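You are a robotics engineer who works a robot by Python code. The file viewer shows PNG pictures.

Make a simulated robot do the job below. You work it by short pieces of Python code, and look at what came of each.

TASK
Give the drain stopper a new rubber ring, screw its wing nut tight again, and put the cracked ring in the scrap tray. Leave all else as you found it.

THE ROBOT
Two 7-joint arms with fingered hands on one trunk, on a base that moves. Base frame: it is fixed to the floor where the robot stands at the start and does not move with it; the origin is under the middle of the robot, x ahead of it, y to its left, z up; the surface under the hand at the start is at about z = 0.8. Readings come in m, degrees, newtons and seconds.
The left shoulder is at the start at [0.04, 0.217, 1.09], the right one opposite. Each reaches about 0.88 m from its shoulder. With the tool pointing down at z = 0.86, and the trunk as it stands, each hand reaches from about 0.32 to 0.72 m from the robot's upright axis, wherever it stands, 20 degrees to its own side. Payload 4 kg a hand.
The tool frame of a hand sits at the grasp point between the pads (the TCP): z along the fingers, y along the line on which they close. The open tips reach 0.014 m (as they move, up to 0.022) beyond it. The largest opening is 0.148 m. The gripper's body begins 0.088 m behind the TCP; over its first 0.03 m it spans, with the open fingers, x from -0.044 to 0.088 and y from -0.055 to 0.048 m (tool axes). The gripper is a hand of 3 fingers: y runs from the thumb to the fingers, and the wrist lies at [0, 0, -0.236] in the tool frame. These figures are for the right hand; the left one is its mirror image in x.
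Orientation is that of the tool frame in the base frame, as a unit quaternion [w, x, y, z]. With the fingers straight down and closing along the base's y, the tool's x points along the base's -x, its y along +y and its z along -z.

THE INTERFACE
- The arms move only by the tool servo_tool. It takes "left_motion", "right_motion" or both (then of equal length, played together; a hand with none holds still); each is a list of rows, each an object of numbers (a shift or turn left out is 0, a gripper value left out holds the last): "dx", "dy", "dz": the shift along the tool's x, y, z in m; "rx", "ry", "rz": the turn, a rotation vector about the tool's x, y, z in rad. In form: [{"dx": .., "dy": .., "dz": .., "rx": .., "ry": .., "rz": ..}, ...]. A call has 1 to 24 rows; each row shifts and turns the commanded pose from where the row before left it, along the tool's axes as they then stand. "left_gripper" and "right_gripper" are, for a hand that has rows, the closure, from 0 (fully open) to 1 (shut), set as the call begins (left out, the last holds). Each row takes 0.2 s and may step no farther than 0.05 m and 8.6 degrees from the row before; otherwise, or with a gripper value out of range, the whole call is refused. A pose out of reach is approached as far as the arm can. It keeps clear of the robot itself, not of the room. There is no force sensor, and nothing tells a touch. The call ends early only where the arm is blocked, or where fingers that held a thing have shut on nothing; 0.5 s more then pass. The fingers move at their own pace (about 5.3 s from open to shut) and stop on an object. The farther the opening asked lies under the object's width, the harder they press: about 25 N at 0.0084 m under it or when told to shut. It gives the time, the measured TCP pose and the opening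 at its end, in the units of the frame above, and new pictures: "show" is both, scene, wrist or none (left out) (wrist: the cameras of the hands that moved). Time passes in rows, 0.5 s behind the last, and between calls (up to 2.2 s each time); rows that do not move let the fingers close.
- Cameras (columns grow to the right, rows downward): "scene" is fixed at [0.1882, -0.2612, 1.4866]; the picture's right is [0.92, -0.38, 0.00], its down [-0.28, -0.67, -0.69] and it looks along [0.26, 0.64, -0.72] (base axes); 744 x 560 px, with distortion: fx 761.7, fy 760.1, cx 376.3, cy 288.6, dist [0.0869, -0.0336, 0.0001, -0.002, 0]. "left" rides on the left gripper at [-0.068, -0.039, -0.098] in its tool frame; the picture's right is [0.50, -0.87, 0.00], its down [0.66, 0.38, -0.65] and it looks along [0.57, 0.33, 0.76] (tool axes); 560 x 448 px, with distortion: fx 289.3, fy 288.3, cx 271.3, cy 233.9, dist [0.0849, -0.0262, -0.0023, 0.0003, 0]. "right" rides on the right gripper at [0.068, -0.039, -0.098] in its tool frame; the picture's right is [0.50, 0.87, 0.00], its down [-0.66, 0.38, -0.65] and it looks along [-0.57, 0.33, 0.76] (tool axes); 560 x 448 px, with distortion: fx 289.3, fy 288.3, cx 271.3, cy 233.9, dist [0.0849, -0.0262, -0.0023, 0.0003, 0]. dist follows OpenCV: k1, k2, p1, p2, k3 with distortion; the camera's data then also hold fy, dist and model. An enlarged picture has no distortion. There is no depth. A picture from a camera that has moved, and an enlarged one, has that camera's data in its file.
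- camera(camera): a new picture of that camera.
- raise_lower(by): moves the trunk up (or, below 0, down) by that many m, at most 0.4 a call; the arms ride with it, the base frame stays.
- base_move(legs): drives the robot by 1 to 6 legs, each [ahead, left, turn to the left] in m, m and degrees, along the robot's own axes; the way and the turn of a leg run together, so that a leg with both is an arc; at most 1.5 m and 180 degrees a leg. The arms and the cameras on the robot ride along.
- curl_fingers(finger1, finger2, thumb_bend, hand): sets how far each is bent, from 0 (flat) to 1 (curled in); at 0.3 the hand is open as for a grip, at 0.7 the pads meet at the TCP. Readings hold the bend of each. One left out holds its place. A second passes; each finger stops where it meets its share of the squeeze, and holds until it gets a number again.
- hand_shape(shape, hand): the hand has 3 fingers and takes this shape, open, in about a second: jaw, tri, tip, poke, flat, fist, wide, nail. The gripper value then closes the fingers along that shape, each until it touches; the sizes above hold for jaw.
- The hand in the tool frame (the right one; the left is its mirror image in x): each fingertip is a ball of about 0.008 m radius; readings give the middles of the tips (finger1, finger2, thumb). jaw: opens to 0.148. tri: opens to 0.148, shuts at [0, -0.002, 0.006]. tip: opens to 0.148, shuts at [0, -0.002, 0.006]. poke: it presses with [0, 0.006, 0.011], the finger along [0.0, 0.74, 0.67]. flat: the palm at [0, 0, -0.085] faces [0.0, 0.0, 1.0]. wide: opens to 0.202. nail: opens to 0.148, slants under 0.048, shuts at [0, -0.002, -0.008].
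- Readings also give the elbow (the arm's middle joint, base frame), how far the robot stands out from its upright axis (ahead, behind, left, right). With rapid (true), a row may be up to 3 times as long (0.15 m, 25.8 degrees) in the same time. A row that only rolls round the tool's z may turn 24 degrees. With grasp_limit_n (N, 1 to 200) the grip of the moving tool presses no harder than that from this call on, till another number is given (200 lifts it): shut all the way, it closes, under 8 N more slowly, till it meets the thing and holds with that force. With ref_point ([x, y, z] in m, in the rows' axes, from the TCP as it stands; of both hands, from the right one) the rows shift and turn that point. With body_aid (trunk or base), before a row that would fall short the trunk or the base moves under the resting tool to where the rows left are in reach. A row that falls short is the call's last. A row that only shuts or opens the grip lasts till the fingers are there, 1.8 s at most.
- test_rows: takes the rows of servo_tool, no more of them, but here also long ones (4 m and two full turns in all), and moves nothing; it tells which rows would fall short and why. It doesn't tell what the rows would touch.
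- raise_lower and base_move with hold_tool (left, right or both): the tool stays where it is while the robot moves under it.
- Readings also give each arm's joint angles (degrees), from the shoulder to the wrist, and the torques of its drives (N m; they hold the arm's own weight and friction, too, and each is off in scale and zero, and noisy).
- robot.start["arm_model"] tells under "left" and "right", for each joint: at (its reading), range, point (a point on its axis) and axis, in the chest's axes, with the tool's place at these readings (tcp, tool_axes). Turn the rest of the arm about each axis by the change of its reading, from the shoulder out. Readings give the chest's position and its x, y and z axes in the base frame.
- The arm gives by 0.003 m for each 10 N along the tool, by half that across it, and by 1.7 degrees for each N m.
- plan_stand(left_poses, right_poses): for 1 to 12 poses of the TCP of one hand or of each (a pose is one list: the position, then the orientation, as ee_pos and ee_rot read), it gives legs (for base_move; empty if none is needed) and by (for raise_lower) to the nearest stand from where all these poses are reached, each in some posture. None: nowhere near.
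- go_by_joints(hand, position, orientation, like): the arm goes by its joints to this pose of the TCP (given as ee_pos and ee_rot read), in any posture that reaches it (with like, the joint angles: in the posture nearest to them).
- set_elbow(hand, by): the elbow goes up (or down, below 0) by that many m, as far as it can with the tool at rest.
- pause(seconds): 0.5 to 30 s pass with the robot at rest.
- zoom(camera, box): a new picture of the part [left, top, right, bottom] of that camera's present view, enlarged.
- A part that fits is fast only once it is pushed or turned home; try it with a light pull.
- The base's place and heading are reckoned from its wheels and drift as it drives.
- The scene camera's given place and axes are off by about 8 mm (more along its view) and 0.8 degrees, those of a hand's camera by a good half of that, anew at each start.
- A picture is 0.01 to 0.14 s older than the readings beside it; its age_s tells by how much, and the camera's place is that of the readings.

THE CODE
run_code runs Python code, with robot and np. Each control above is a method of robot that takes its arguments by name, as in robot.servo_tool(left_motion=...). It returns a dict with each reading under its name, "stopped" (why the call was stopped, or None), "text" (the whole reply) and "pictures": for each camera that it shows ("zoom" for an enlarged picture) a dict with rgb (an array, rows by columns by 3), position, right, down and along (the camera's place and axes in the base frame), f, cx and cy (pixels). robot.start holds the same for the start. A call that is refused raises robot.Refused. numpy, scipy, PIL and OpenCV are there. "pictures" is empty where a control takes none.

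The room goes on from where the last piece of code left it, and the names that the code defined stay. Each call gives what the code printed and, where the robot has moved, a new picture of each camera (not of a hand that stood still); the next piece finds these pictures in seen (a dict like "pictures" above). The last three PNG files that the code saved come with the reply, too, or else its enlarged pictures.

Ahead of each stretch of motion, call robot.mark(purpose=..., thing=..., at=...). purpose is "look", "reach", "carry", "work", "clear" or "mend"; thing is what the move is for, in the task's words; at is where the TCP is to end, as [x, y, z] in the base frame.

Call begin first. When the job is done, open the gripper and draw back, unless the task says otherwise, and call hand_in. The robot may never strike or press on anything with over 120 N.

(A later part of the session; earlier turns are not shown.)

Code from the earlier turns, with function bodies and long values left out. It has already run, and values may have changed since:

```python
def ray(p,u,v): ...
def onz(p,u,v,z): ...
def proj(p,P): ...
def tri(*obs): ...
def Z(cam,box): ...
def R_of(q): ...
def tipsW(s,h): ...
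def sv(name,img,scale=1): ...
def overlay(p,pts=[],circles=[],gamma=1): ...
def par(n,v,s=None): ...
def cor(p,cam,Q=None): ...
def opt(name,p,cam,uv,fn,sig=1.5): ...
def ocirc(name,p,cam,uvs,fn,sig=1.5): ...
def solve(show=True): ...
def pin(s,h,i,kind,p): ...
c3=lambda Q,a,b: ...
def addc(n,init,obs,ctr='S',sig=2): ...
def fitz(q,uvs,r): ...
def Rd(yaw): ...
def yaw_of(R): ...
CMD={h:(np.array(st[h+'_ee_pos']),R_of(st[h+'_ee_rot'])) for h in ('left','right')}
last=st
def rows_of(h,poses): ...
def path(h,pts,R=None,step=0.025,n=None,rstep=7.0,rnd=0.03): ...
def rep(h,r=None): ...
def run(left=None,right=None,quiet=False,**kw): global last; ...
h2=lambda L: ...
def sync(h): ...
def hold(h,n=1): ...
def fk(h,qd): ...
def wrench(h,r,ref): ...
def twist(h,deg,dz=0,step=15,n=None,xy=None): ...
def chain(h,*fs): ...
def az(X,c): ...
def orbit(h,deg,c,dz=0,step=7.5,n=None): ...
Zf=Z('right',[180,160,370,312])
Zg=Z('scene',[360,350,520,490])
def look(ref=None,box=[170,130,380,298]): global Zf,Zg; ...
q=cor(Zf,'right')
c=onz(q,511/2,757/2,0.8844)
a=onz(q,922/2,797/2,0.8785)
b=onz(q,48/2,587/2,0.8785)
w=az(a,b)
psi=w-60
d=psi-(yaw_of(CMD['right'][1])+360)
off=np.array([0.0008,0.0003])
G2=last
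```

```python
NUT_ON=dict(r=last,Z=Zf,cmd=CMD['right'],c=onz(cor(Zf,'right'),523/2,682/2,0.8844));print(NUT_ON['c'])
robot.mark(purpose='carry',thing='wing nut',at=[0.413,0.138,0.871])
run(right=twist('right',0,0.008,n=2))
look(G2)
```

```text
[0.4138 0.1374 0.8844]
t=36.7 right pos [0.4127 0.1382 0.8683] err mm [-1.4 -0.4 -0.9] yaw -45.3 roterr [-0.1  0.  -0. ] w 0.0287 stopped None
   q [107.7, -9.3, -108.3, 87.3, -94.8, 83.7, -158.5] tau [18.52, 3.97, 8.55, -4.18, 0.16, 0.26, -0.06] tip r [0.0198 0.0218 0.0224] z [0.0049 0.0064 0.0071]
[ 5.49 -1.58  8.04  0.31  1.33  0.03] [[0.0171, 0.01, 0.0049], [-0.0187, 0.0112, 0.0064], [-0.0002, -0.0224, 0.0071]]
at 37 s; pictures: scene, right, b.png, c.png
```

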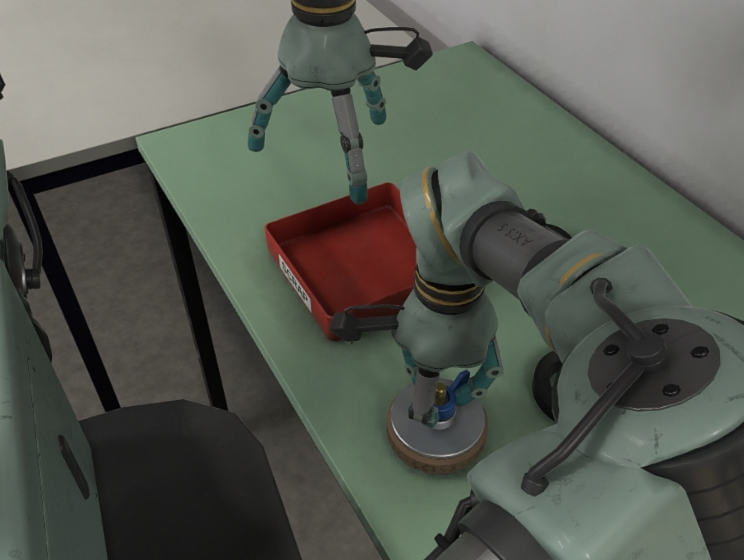

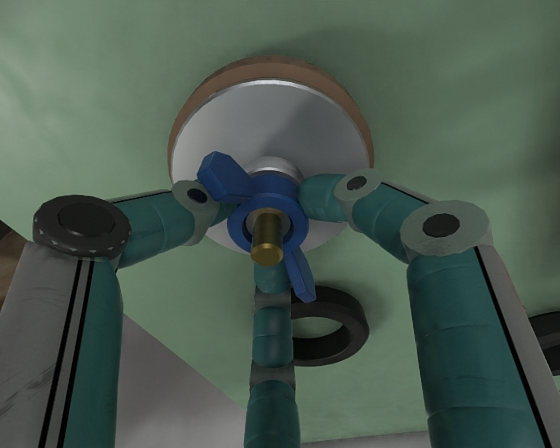

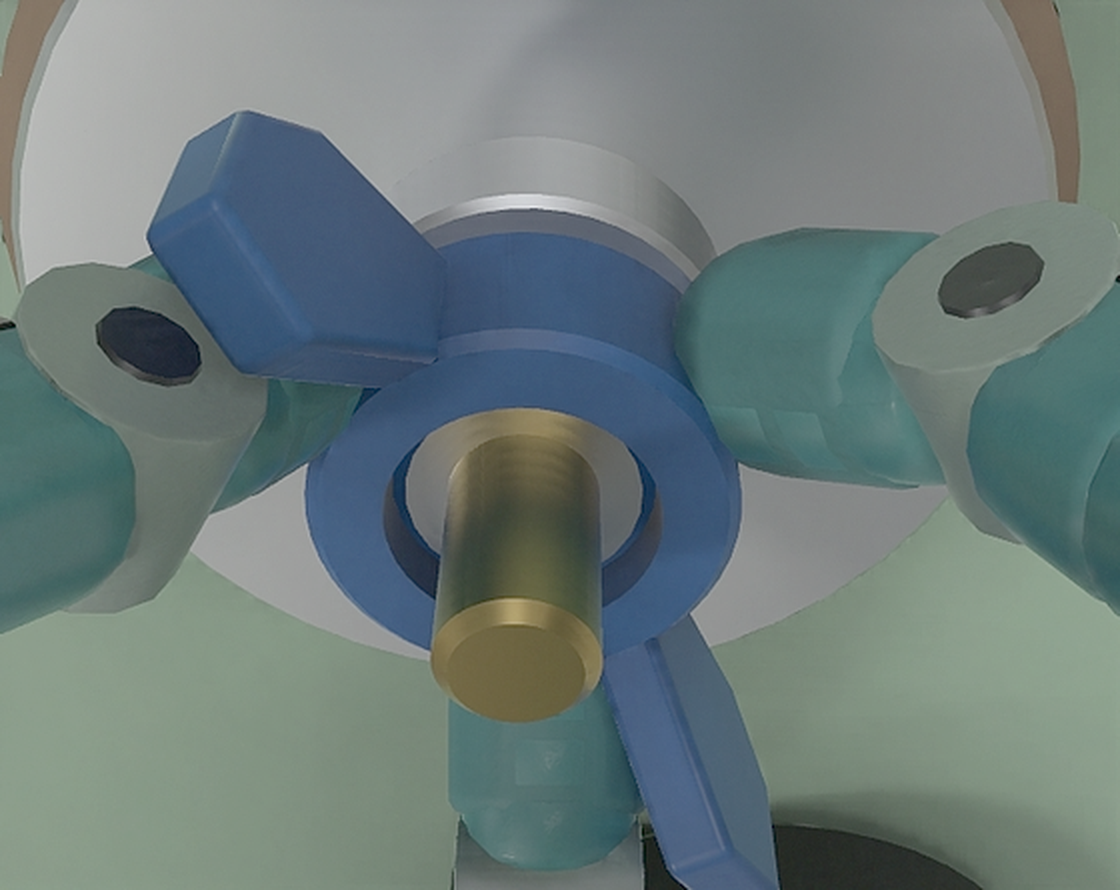

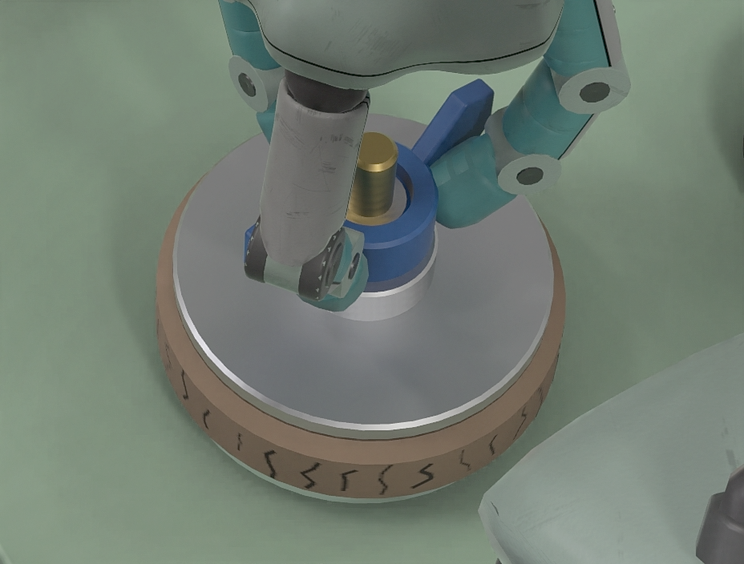

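```python
robot.mark(purpose='work',thing='wing nut',at=[0.413,0.138,0.865])
run(right=twist('right',0,-0.005,n=2))
robot.mark(purpose='clear',thing='wing nut',at=[0.413,0.138,0.865])
run(right=hold('right'),right_gripper=0.36)
robot.mark(purpose='reach',thing='wing nut',at=[0.414,0.138,0.8665])
run(right=chain('right',lambda:twist('right',-8,0.0015,n=1,xy=CMD['right'][0][:2]+[0.0008,-0.0006]),lambda:twist('right',-294,step=23)))
G3=last
look(G2,box=[165,130,385,306])
```

```text
t=37.4 right pos [0.4136 0.1375 0.8656] err mm [-0.5 -1.1  1.4] yaw -45.3 roterr [-0. -0. -0.] w 0.0287 stopped None
   q [107.4, -9.3, -108.4, 87.4, -95.0, 83.5, -158.2] tau [16.51, 3.11, 7.15, -2.78, 0.13, 0.19, 0.04] tip r [0.0198 0.0218 0.0224] z [0.0049 0.0064 0.0071]
t=39.5 right pos [0.4136 0.1374 0.8658] err mm [-0.5 -1.2  1.6] yaw -45.3 roterr [-0.1  0.  -0. ] w 0.0942 stopped None
   q [107.4, -9.3, -108.5, 87.3, -95.0, 83.5, -158.3] tau [15.75, 3.25, 6.35, -3.06, 0.1, 0.17, 0.13] tip r [0.0547 0.0551 0.0556] z [0.0066 0.0064 0.0056]
t=43.0 right pos [0.4123 0.137  0.8678] err mm [-2.6 -1.   2.1] yaw 12.9 roterr [0.1 0.  0.1] w 0.0942 stopped None
   q [94.0, -6.7, -92.1, 87.4, -119.6, 105.9, 137.5] tau [15.6, 1.69, 7.37, -1.42, -0.02, 0.28, 0.03] tip r [0.0547 0.0551 0.0556] z [0.0066 0.0064 0.0056]
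[ 1.74 -1.21 -0.32  0.2   0.36 -0.01] [[0.0467, 0.0285, 0.0066], [-0.0481, 0.0268, 0.0064], [0.0002, -0.0556, 0.0056]]
at 43 s; pictures: scene, right, b.png, c.png
```

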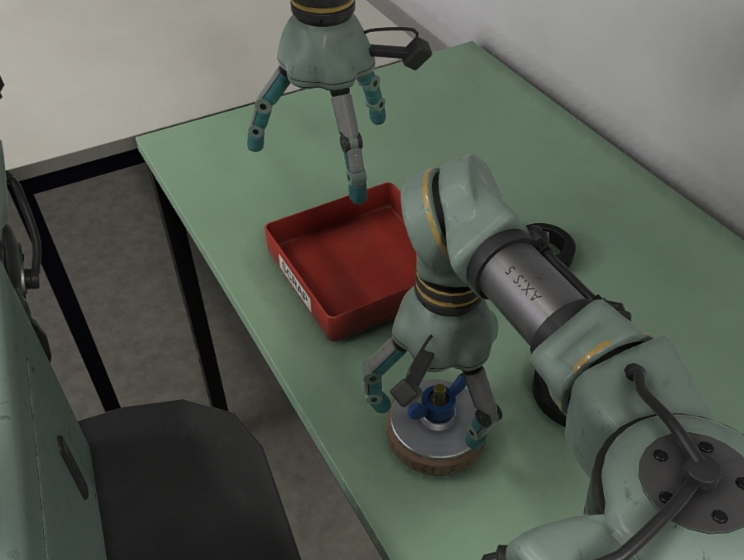

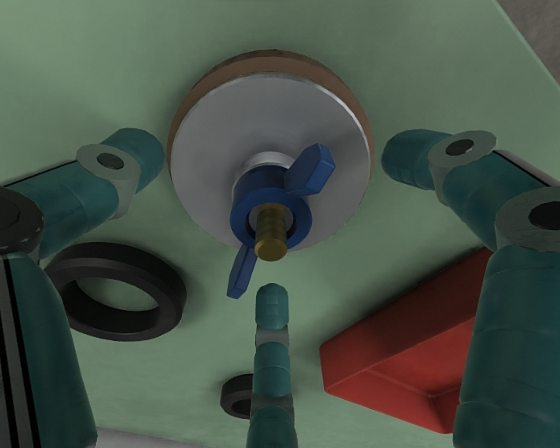

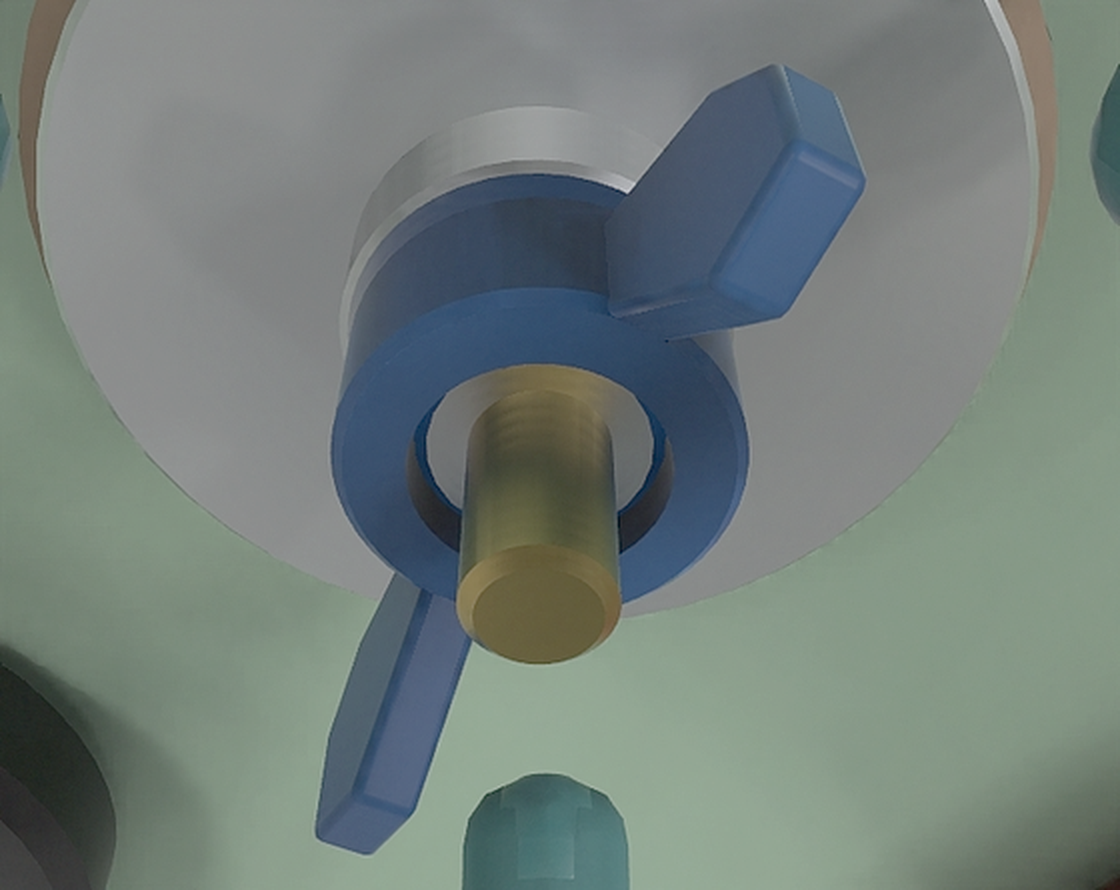

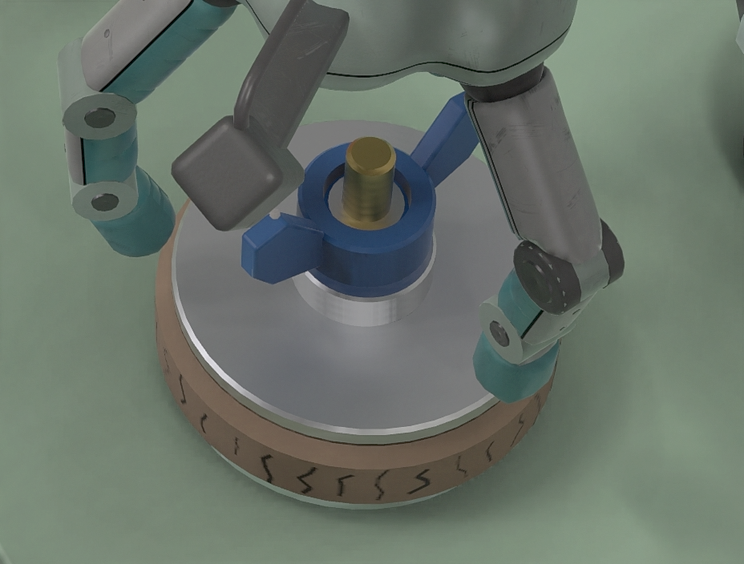

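```python
Z_G3=Zf
print(onz(cor(Zf,'right'),539/2,615/2,0.8844))
run(right=hold('right'),right_gripper=1.0)
print(last['right_fingertips'])
robot.mark(purpose='work',thing='wing nut',at=[0.4135,0.137,0.868])
if 0.026<last['right_grip_width']<0.036:
    run(right=chain('right',lambda:twist('right',0,-0.003,n=1),lambda:twist('right',10,n=1),lambda:twist('right',285,step=19),lambda:twist('right',10,n=1)))
look(G2,box=[165,130,385,306])
```

```text
[0.4135 0.1369 0.8844]
t=46.1 right pos [0.4154 0.1373 0.8658] err mm [ 0.5 -0.7  0.1] yaw 12.7 roterr [ 0. -0. -0.] w 0.0292 stopped None
   q [94.0, -6.7, -92.1, 87.4, -119.6, 106.0, 137.5] tau [17.05, 0.16, 8.03, -1.23, 0.06, -0.01, 0.06] tip r [0.0216 0.0214 0.0231] z [0.0059 0.0053 0.0061]
[[0.0182, 0.0117, 0.0059], [-0.0184, 0.011, 0.0053], [-0.0004, -0.0231, 0.0061]]
t=50.4 right pos [0.4144 0.1382 0.8666] err mm [-0.5  0.2  3.9] yaw -42.6 roterr [-0.  -0.1 -0.3] w 0.0297 stopped None
   q [107.4, -9.3, -108.5, 87.1, -95.1, 83.6, -161.4] tau [12.4, 1.71, 5.69, -1.24, 0.38, -0.29, -0.05] tip r [0.0225 0.0214 0.0227] z [0.0038 0.0053 0.0057]
[ 2.85  0.31 -7.77  0.63  0.96  0.05] [[0.0191, 0.0118, 0.0038], [-0.0184, 0.011, 0.0053], [-0.0004, -0.0227, 0.0057]]
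at 50 s; pictures: scene, right, b.png, c.png
```

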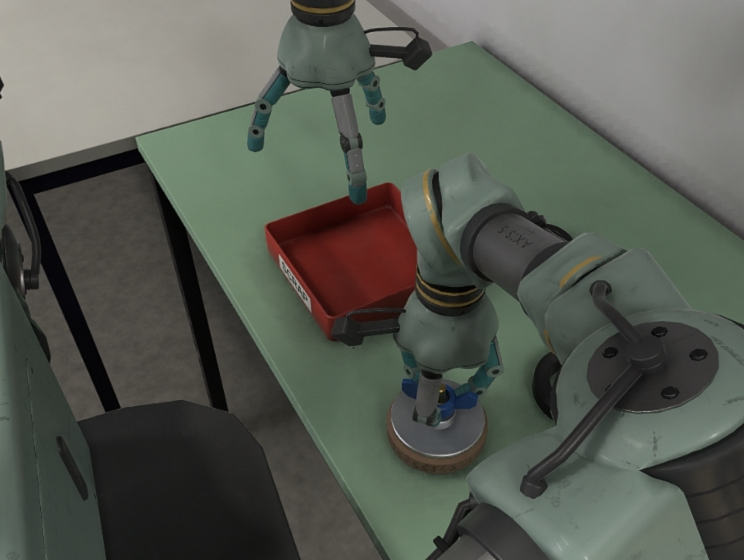

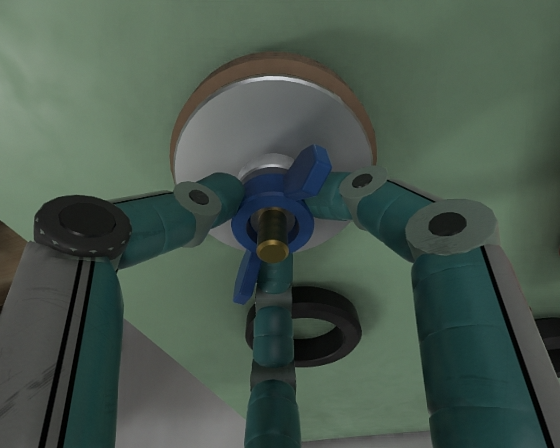

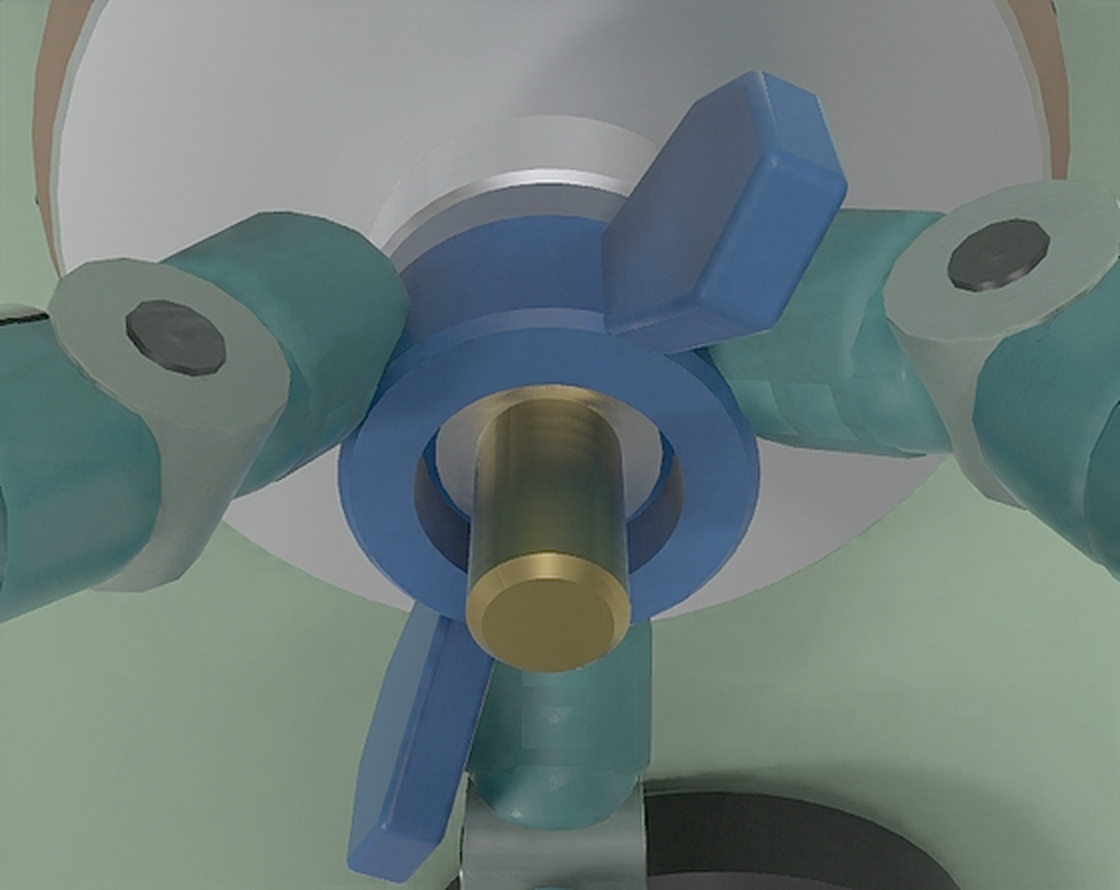

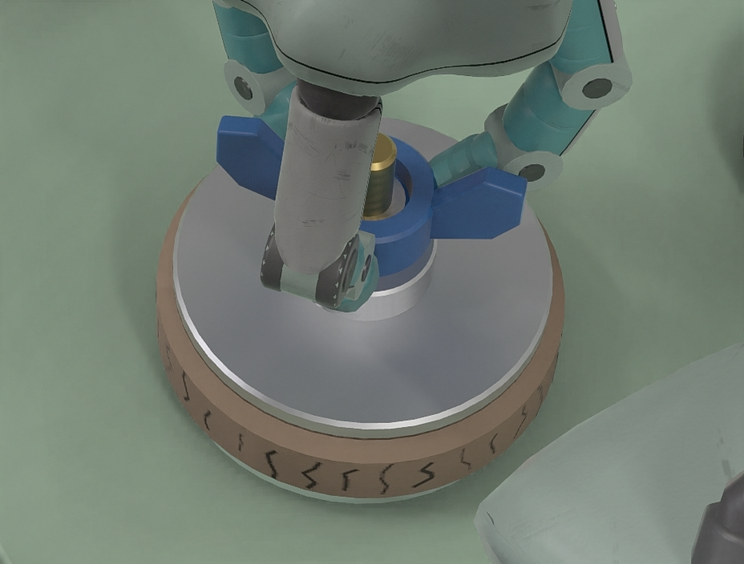

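```python
NUT_ON=dict(r=last,Z=Zf,cmd=CMD['right'],c=onz(cor(Zf,'right'),548/2,624/2,0.8844));print(NUT_ON['c'])
robot.mark(purpose='carry',thing='wing nut',at=[0.414,0.138,0.872])
run(right=twist('right',0,0.008,n=2))
look(G2,box=[165,130,385,306])
```

```text
[0.4144 0.1372 0.8844]
t=51.3 right pos [0.4139 0.1371 0.8686] err mm [-1.  -0.9 -2.1] yaw -42.2 roterr [-0.1  0.   0. ] w 0.0295 stopped None
   q [107.8, -9.1, -108.3, 87.3, -94.7, 83.8, -161.8] tau [18.39, 4.28, 8.61, -3.34, 0.11, 0.26, 0.09] tip r [0.0219 0.0202 0.0227] z [0.005  0.0046 0.0057]
[ 4.31 -2.16  7.51  0.48  0.99 -0.09] [[0.0194, 0.0102, 0.005], [-0.0169, 0.0111, 0.0046], [-0.0004, -0.0227, 0.0057]]
at 51 s; pictures: scene, b.png, c.png
```

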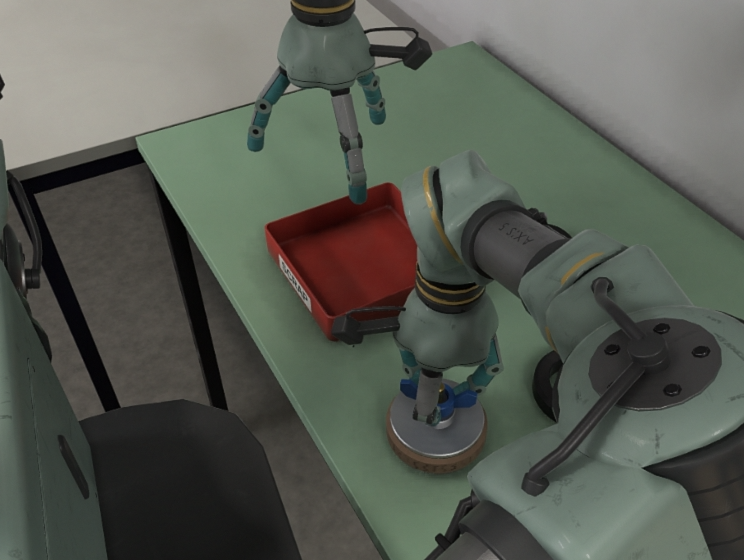

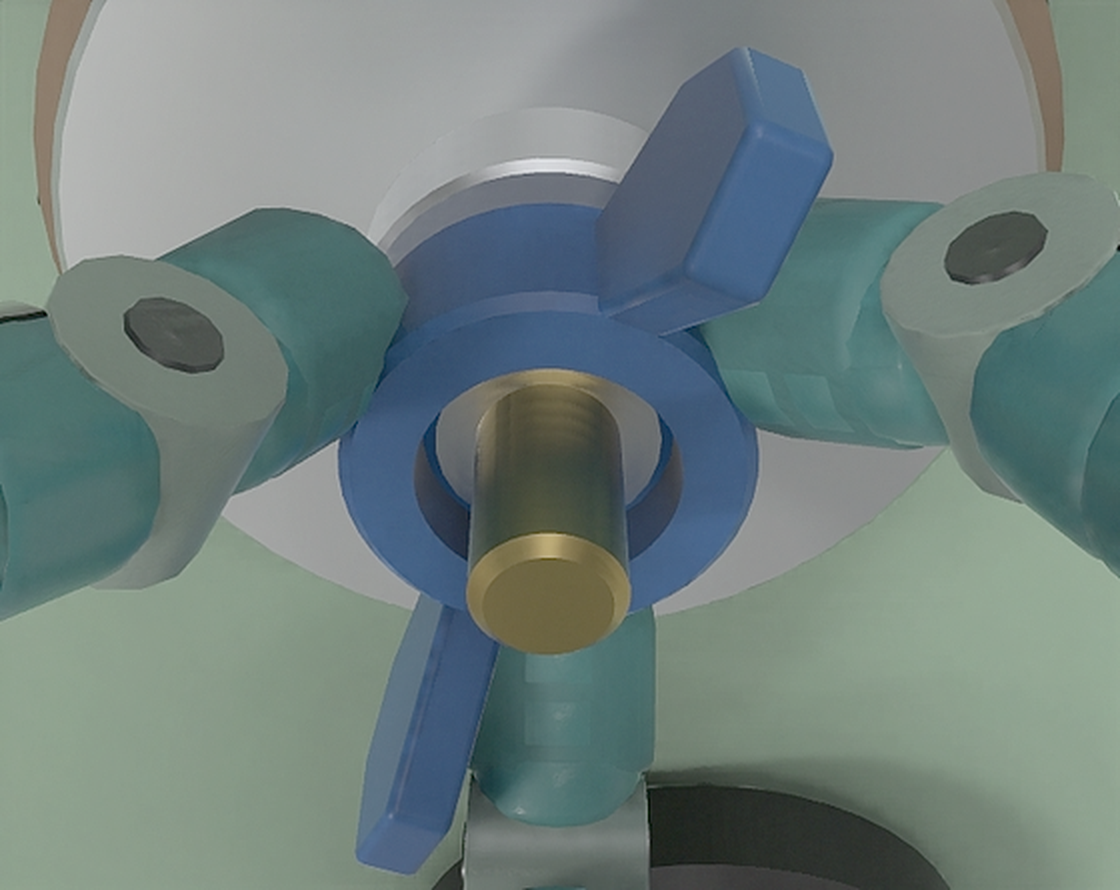

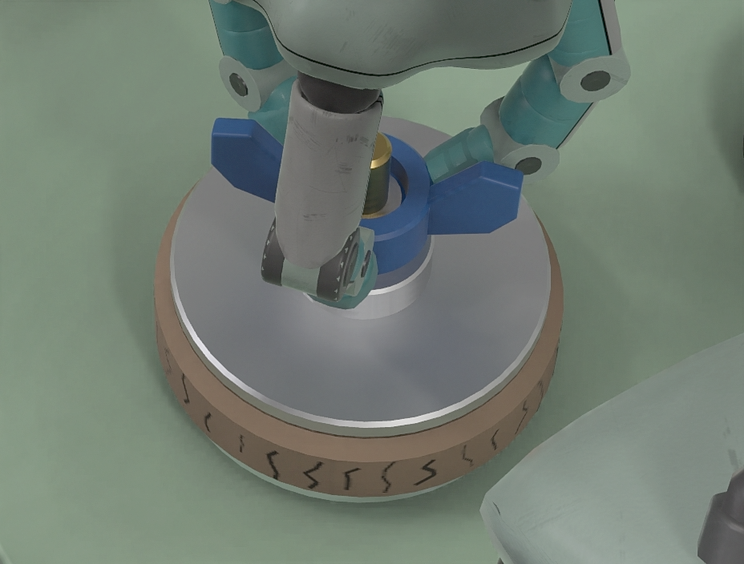

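```python
run(right=twist('right',0,0.005,n=1))
look(G2,box=[165,130,385,306])
```

```text
t=52.2 right pos [0.4146 0.1373 0.8738] err mm [-0.3 -0.7 -1.9] yaw -42.2 roterr [-0.1  0.   0. ] w 0.0295 stopped None
   q [108.4, -9.1, -108.0, 87.1, -94.3, 84.3, -162.2] tau [19.06, 4.72, 8.44, -3.75, 0.11, 0.24, 0.02] tip r [0.0219 0.0202 0.0227] z [0.005  0.0046 0.0057]
[ 5.11 -2.6   8.48  0.53  1.16 -0.03] [[0.0194, 0.0102, 0.005], [-0.0169, 0.0111, 0.0046], [-0.0004, -0.0227, 0.0057]]
at 52 s; pictures: scene, right, b.png, c.png
```

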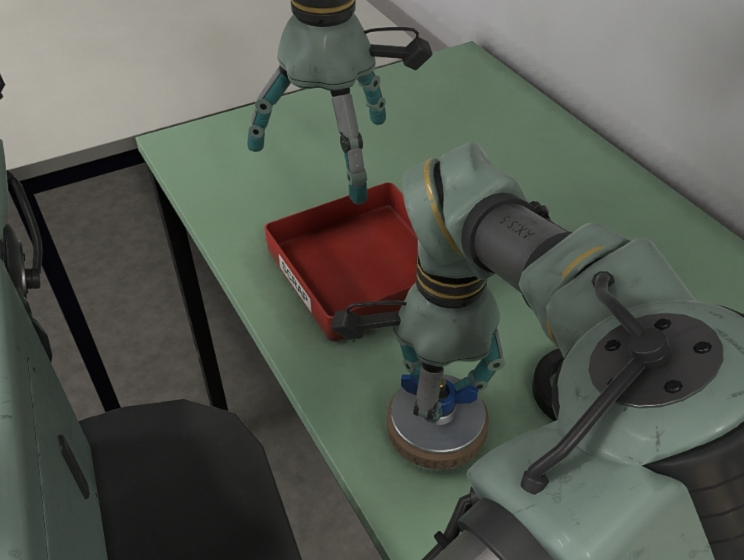

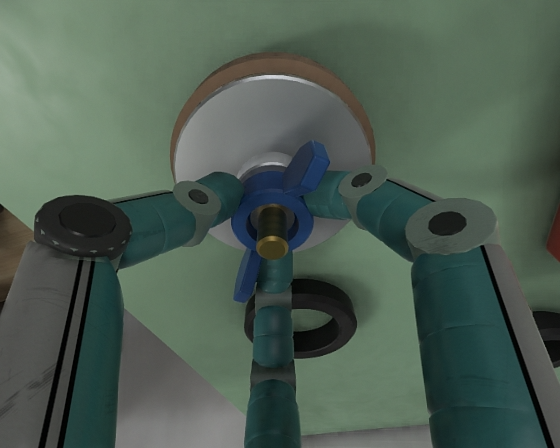

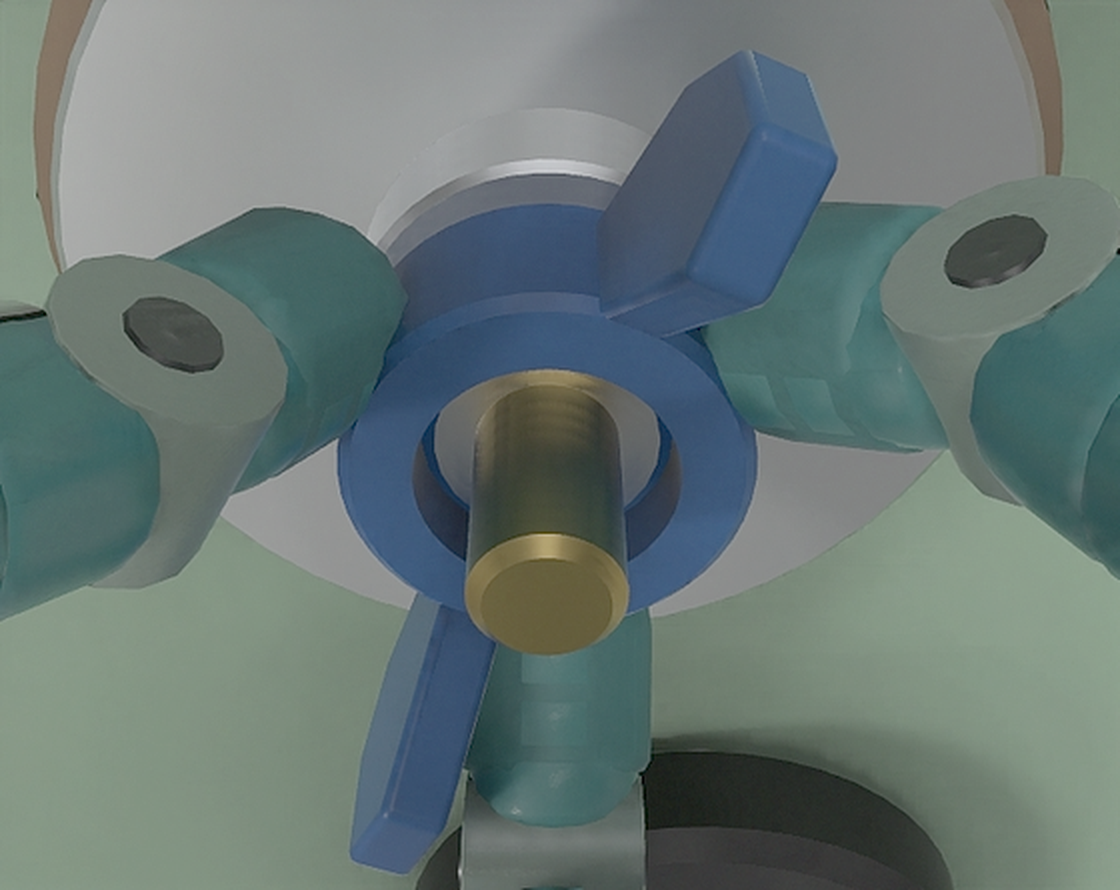

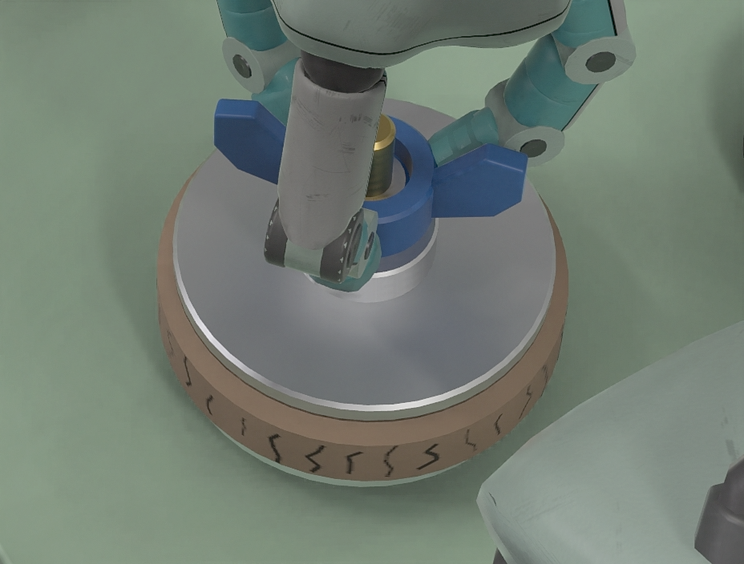

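```python
robot.mark(purpose='work',thing='wing nut',at=[0.414,0.138,0.867])
run(right=twist('right',0,-0.009,n=2))
def regrip(deg,dz=0.0,xy=None):
    at=[float(x) for x in CMD['right'][0]]
    robot.mark(purpose='clear',thing='wing nut',at=at)
    run(right=hold('right'),right_gripper=0.38,quiet=True)
    assert last['right_grip_width']>0.085
    robot.mark(purpose='reach',thing='wing nut',at=at)
    s=np.sign(deg)*8
    run(right=chain('right',lambda:twist('right',s,dz,n=1,xy=xy),lambda:twist('right',deg-s,step=23)))
def stroke(deg,dz=-0.003):
    global Zs
    run(right=hold('right'),right_gripper=1.0)
    assert 0.026<last['right_grip_width']<0.036
    Zs=Z('right',[165,130,385,306]);sv('a.png',overlay(Zs,gamma=.6),2)
    robot.mark(purpose='work',thing='wing nut',at=[float(x) for x in CMD['right'][0]])
    s=np.sign(deg)*10
    run(right=chain('right',lambda:twist('right',0,dz,n=1),lambda:twist('right',s,n=1),lambda:twist('right',deg-2*s,step=20),lambda:twist('right',s,n=1)))
regrip(-303,0.001)
stroke(303,-0.0025)
look(G2,box=[165,130,385,306])
```

```text
t=53.1 right pos [0.4136 0.1377 0.8681] err mm [-1.3 -0.3  1.4] yaw -42.2 roterr [-0.1  0.   0. ] w 0.0295 stopped None
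   q [107.7, -9.2, -108.4, 87.3, -94.8, 83.7, -161.6] tau [17.71, 4.74, 7.9, -3.66, 0.08, 0.13, 0.06] tip r [0.0219 0.0202 0.0227] z [0.005  0.0046 0.0057]
t=58.2 right pos [0.4134 0.1381 0.8683] err mm [-1.5  0.1  0.6] yaw 14.8 roterr [-0.   0.1  0.1] w 0.0908 stopped None
   q [95.7, -6.9, -93.6, 87.1, -116.9, 103.8, 136.2] tau [15.98, 2.32, 7.23, -1.56, 0.07, 0.28, 0.09] tip r [0.0521 0.0537 0.0539] z [0.0061 0.006  0.0055]
t=61.4 right pos [0.4138 0.1387 0.8673] err mm [-1.1  0.7 -0.4] yaw 14.8 roterr [-0.   0.1  0.1] w 0.0302 stopped None
   q [95.6, -6.9, -93.7, 87.2, -116.9, 103.8, 136.2] tau [17.08, 1.79, 7.68, -1.59, -0.23, 0.0, 0.05] tip r [0.0221 0.0212 0.0213] z [0.0061 0.0045 0.0051]
t=65.8 right pos [0.4139 0.1379 0.8686] err mm [-1.  -0.1  3.4] yaw -41.9 roterr [-0.  -0.   0.3] w 0.0299 stopped None
   q [108.1, -9.3, -108.9, 87.2, -94.0, 83.0, -161.8] tau [13.87, 3.4, 4.6, -3.56, -0.4, -0.17, 0.0] tip r [0.0223 0.0212 0.0213] z [0.0068 0.0045 0.0051]
[ 8.04 -0.88 -6.24  0.44  1.28 -0.02] [[0.0197, 0.0105, 0.0068], [-0.0179, 0.0114, 0.0045], [0.0009, -0.0213, 0.0051]]
at 66 s; pictures: scene, right, a.png, b.png, c.png
```

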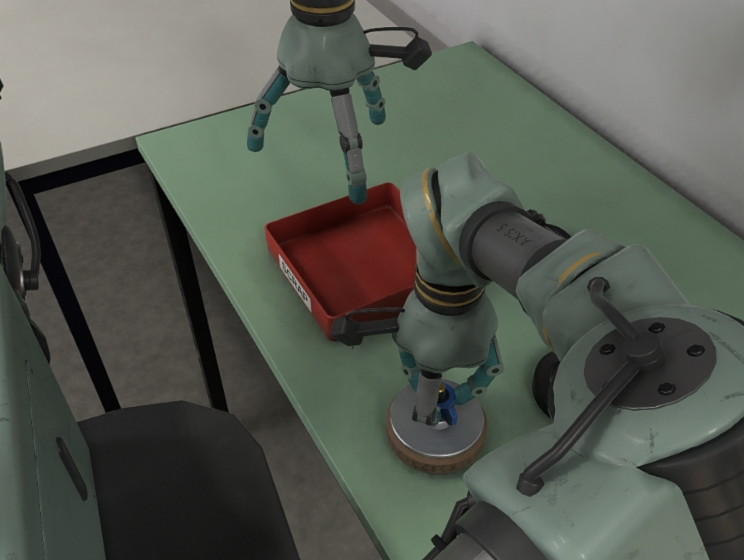

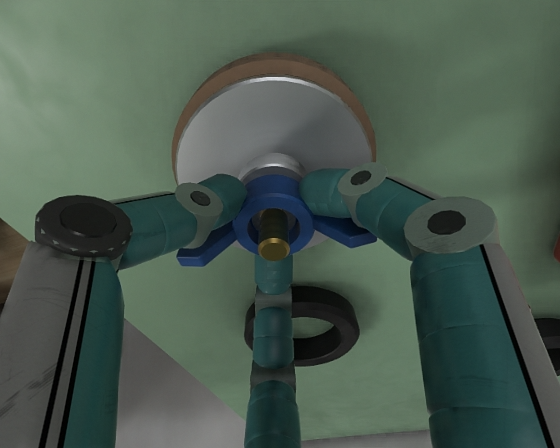

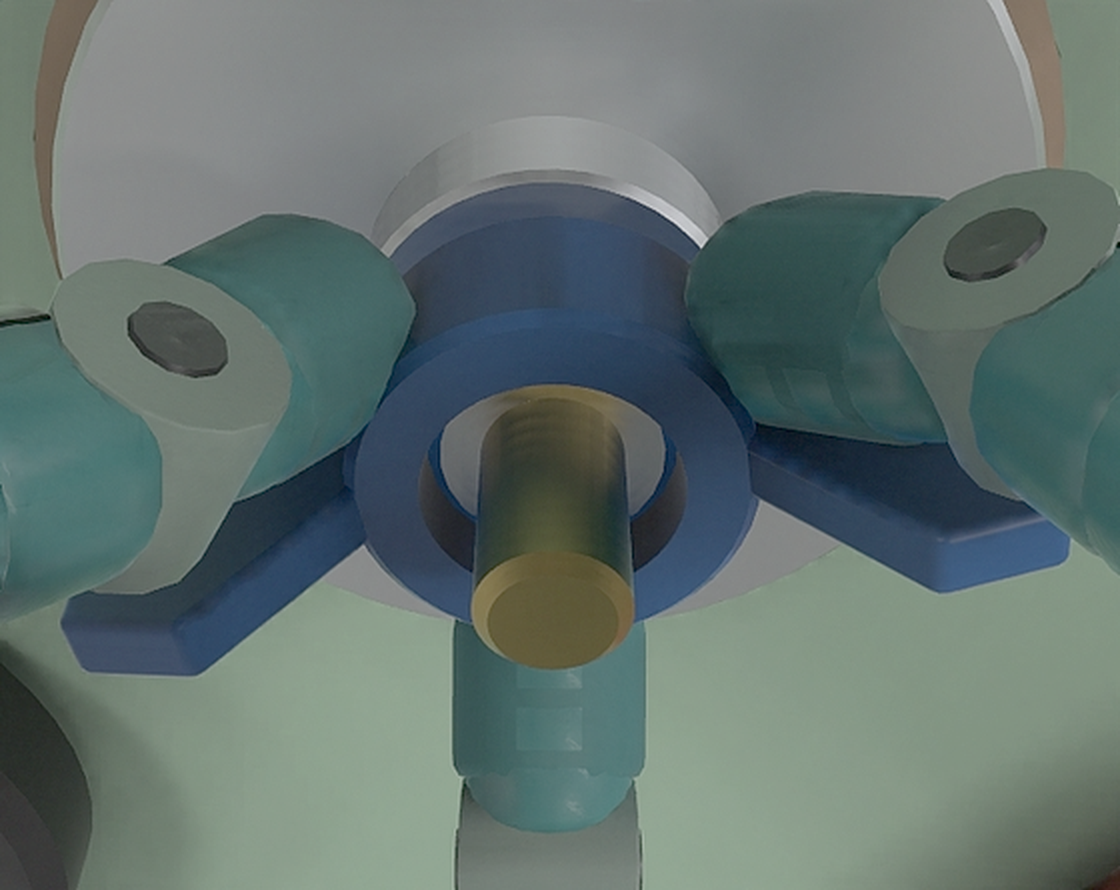

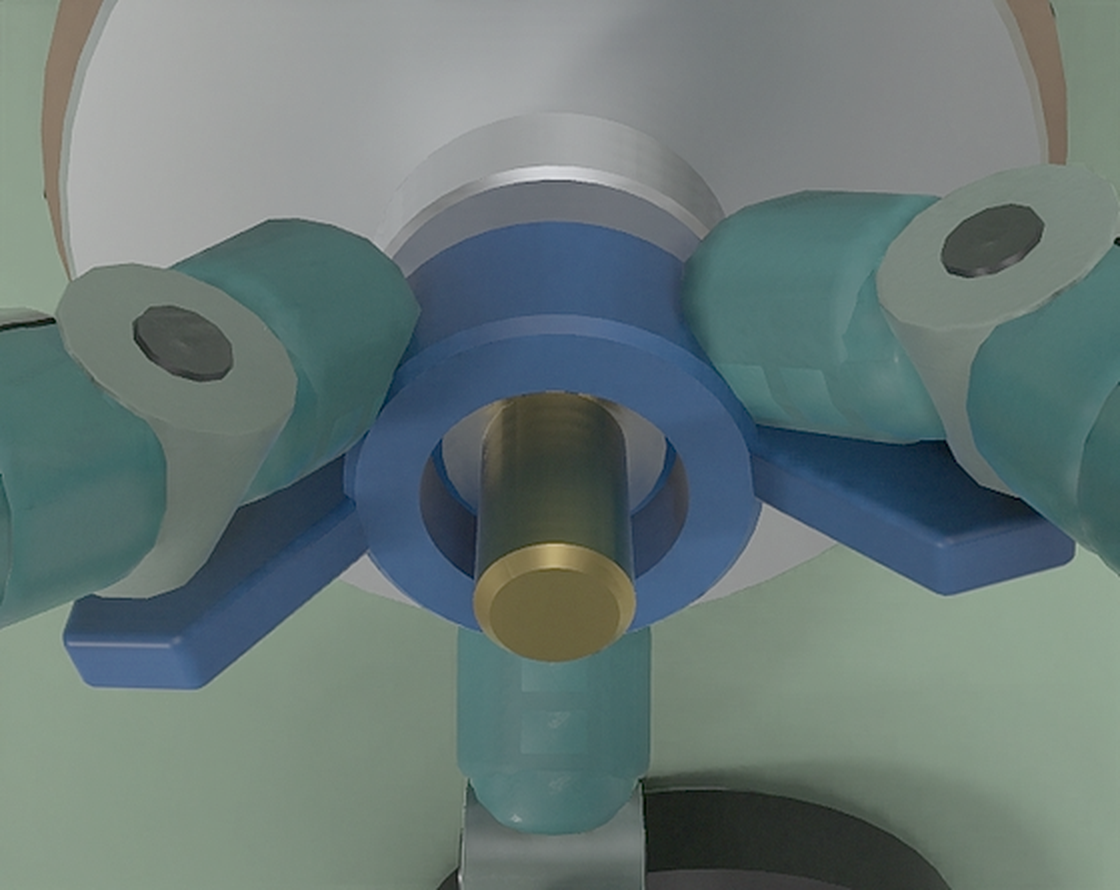

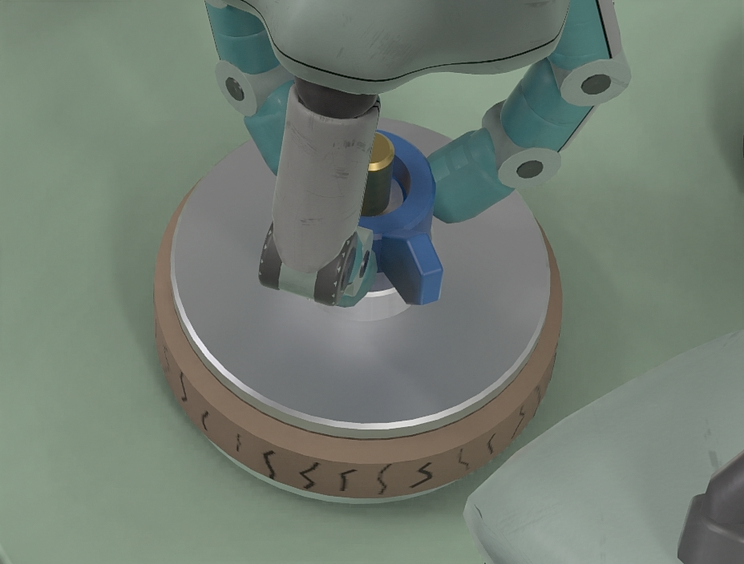

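```python
regrip(-300,0.0045)
stroke(300,-0.0025)
look(G2,box=[165,130,385,306])
```

```text
t=70.8 right pos [0.414  0.1383 0.871 ] err mm [-0.9  0.3  1.3] yaw 17.6 roterr [-0.2 -0.3 -0.2] w 0.0925 stopped None
   q [97.2, -7.1, -94.9, 87.3, -114.8, 102.1, 134.2] tau [15.95, 2.42, 7.07, -1.78, 0.02, 0.11, 0.03] tip r [0.0549 0.053  0.0544] z [0.0065 0.0065 0.006 ]
t=74.0 right pos [0.4135 0.1372 0.8701] err mm [-1.4 -0.8  0.4] yaw 17.8 roterr [-0.1 -0.1  0.1] w 0.0264 stopped None
   q [97.1, -7.0, -95.0, 87.4, -114.8, 102.0, 134.3] tau [16.38, 1.78, 8.15, -1.44, 0.2, 0.1, 0.1] tip r [0.0235 0.0211 0.0193] z [0.006  0.0063 0.0057]
t=78.0 right pos [0.414  0.1375 0.8688] err mm [-0.9 -0.5  1.6] yaw -42.5 roterr [-0.2 -0.3 -0.2] w 0.0269 stopped None
   q [108.5, -9.3, -108.9, 87.4, -93.9, 83.0, -161.4] tau [13.96, 1.83, 6.14, -1.91, 0.59, -0.11, 0.03] tip r [0.0231 0.0207 0.0188] z [0.0053 0.0043 0.0045]
[ 2.98  0.16 -4.32  0.55  1.14 -0.04] [[0.0201, 0.0113, 0.0053], [-0.0174, 0.0112, 0.0043], [0.0, -0.0188, 0.0045]]
at 78 s; pictures: scene, right, a.png, b.png, c.png
```

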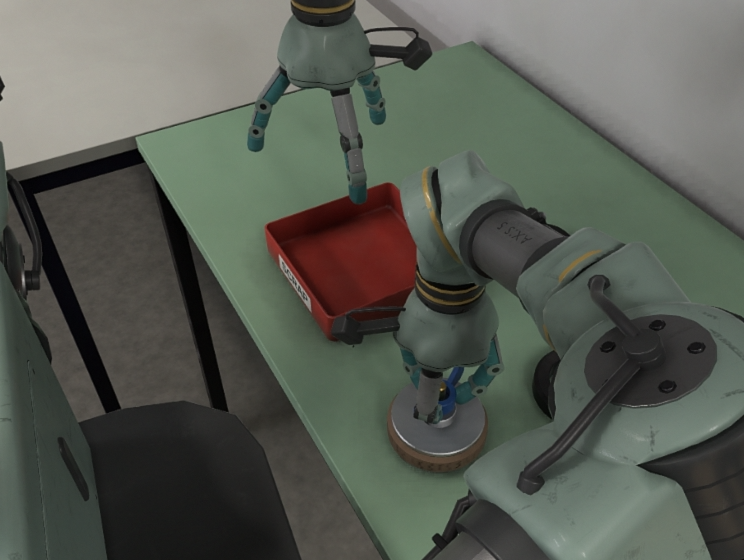

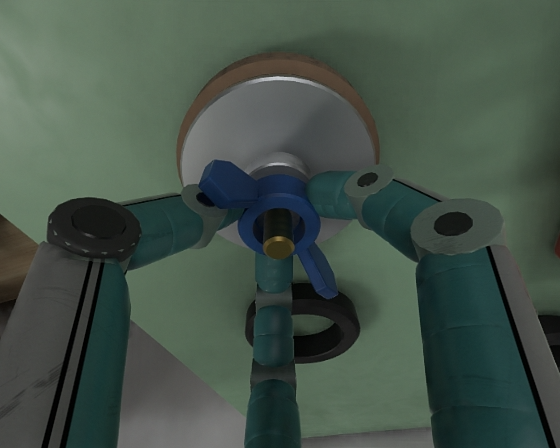

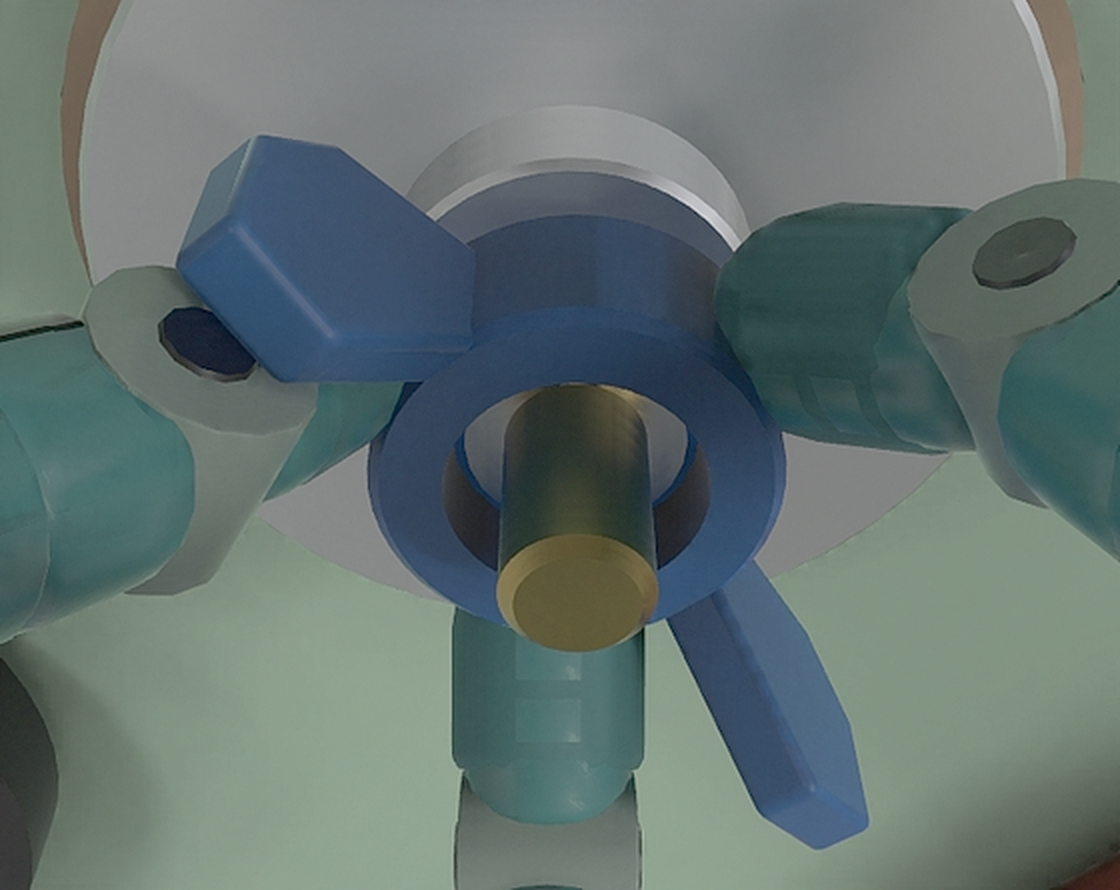

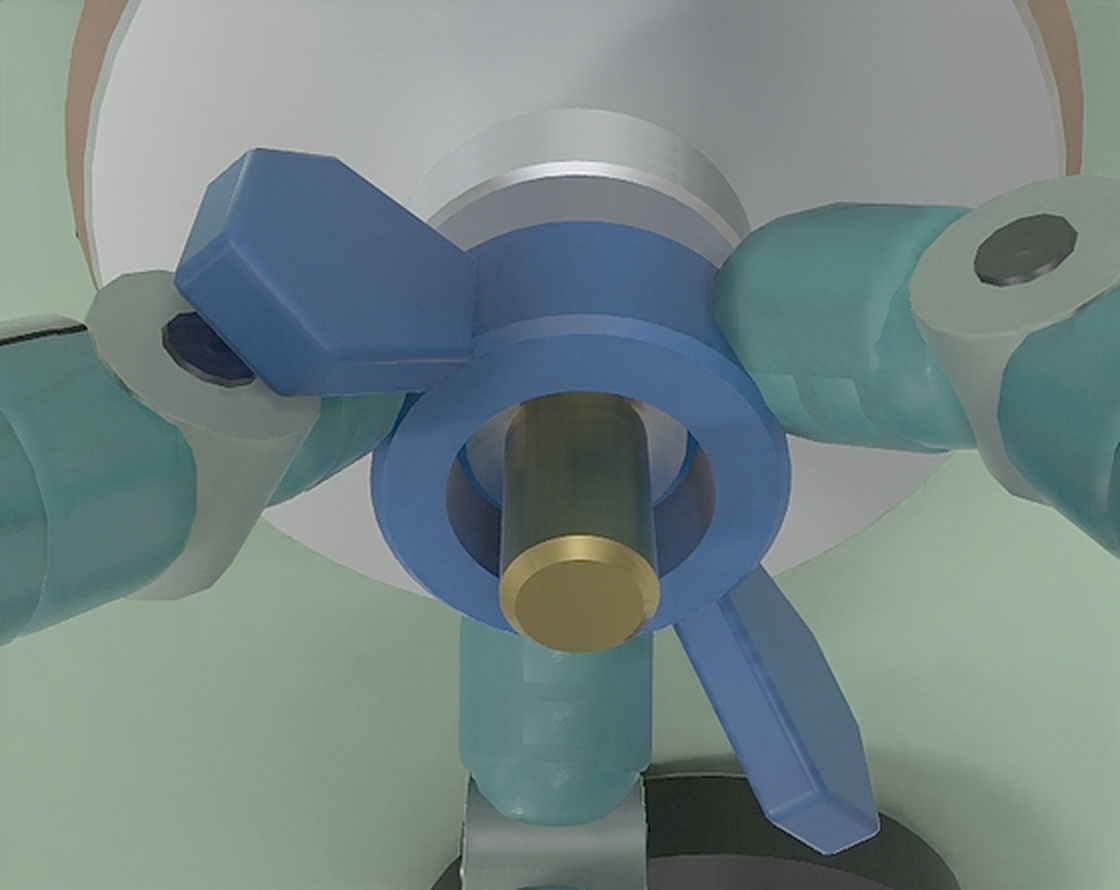

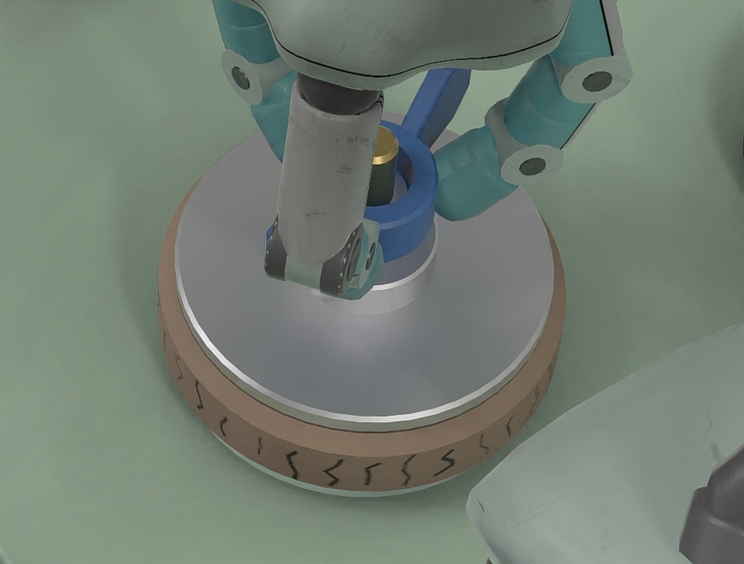

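```python
NUT_ON=dict(r=last,Z=Zf,cmd=CMD['right'],c=onz(cor(Zf,'right'),580/2,606/2,0.8844));print(NUT_ON['c'])
robot.mark(purpose='carry',thing='wing nut',at=[0.414,0.138,0.877])
run(right=twist('right',0,0.010,n=3))
look(G2,box=[165,130,385,306])
```

```text
[0.4152 0.1398 0.8844]
t=79.0 right pos [0.4124 0.1369 0.8781] err mm [-2.5 -1.1  0.9] yaw -42.2 roterr [-0.1 -0.2  0. ] w 0.0269 stopped None
   q [109.4, -9.2, -108.3, 87.3, -93.2, 83.8, -162.0] tau [16.45, 4.28, 6.26, -2.87, 0.11, 0.24, 0.06] tip r [0.0241 0.021  0.0185] z [0.0059 0.0062 0.0059]
[ 5.15 -3.07  1.09  0.64  1.14 -0.06] [[0.0211, 0.0116, 0.0059], [-0.017, 0.0124, 0.0062], [0.0002, -0.0185, 0.0059]]
at 79 s; pictures: scene, right, b.png, c.png
```

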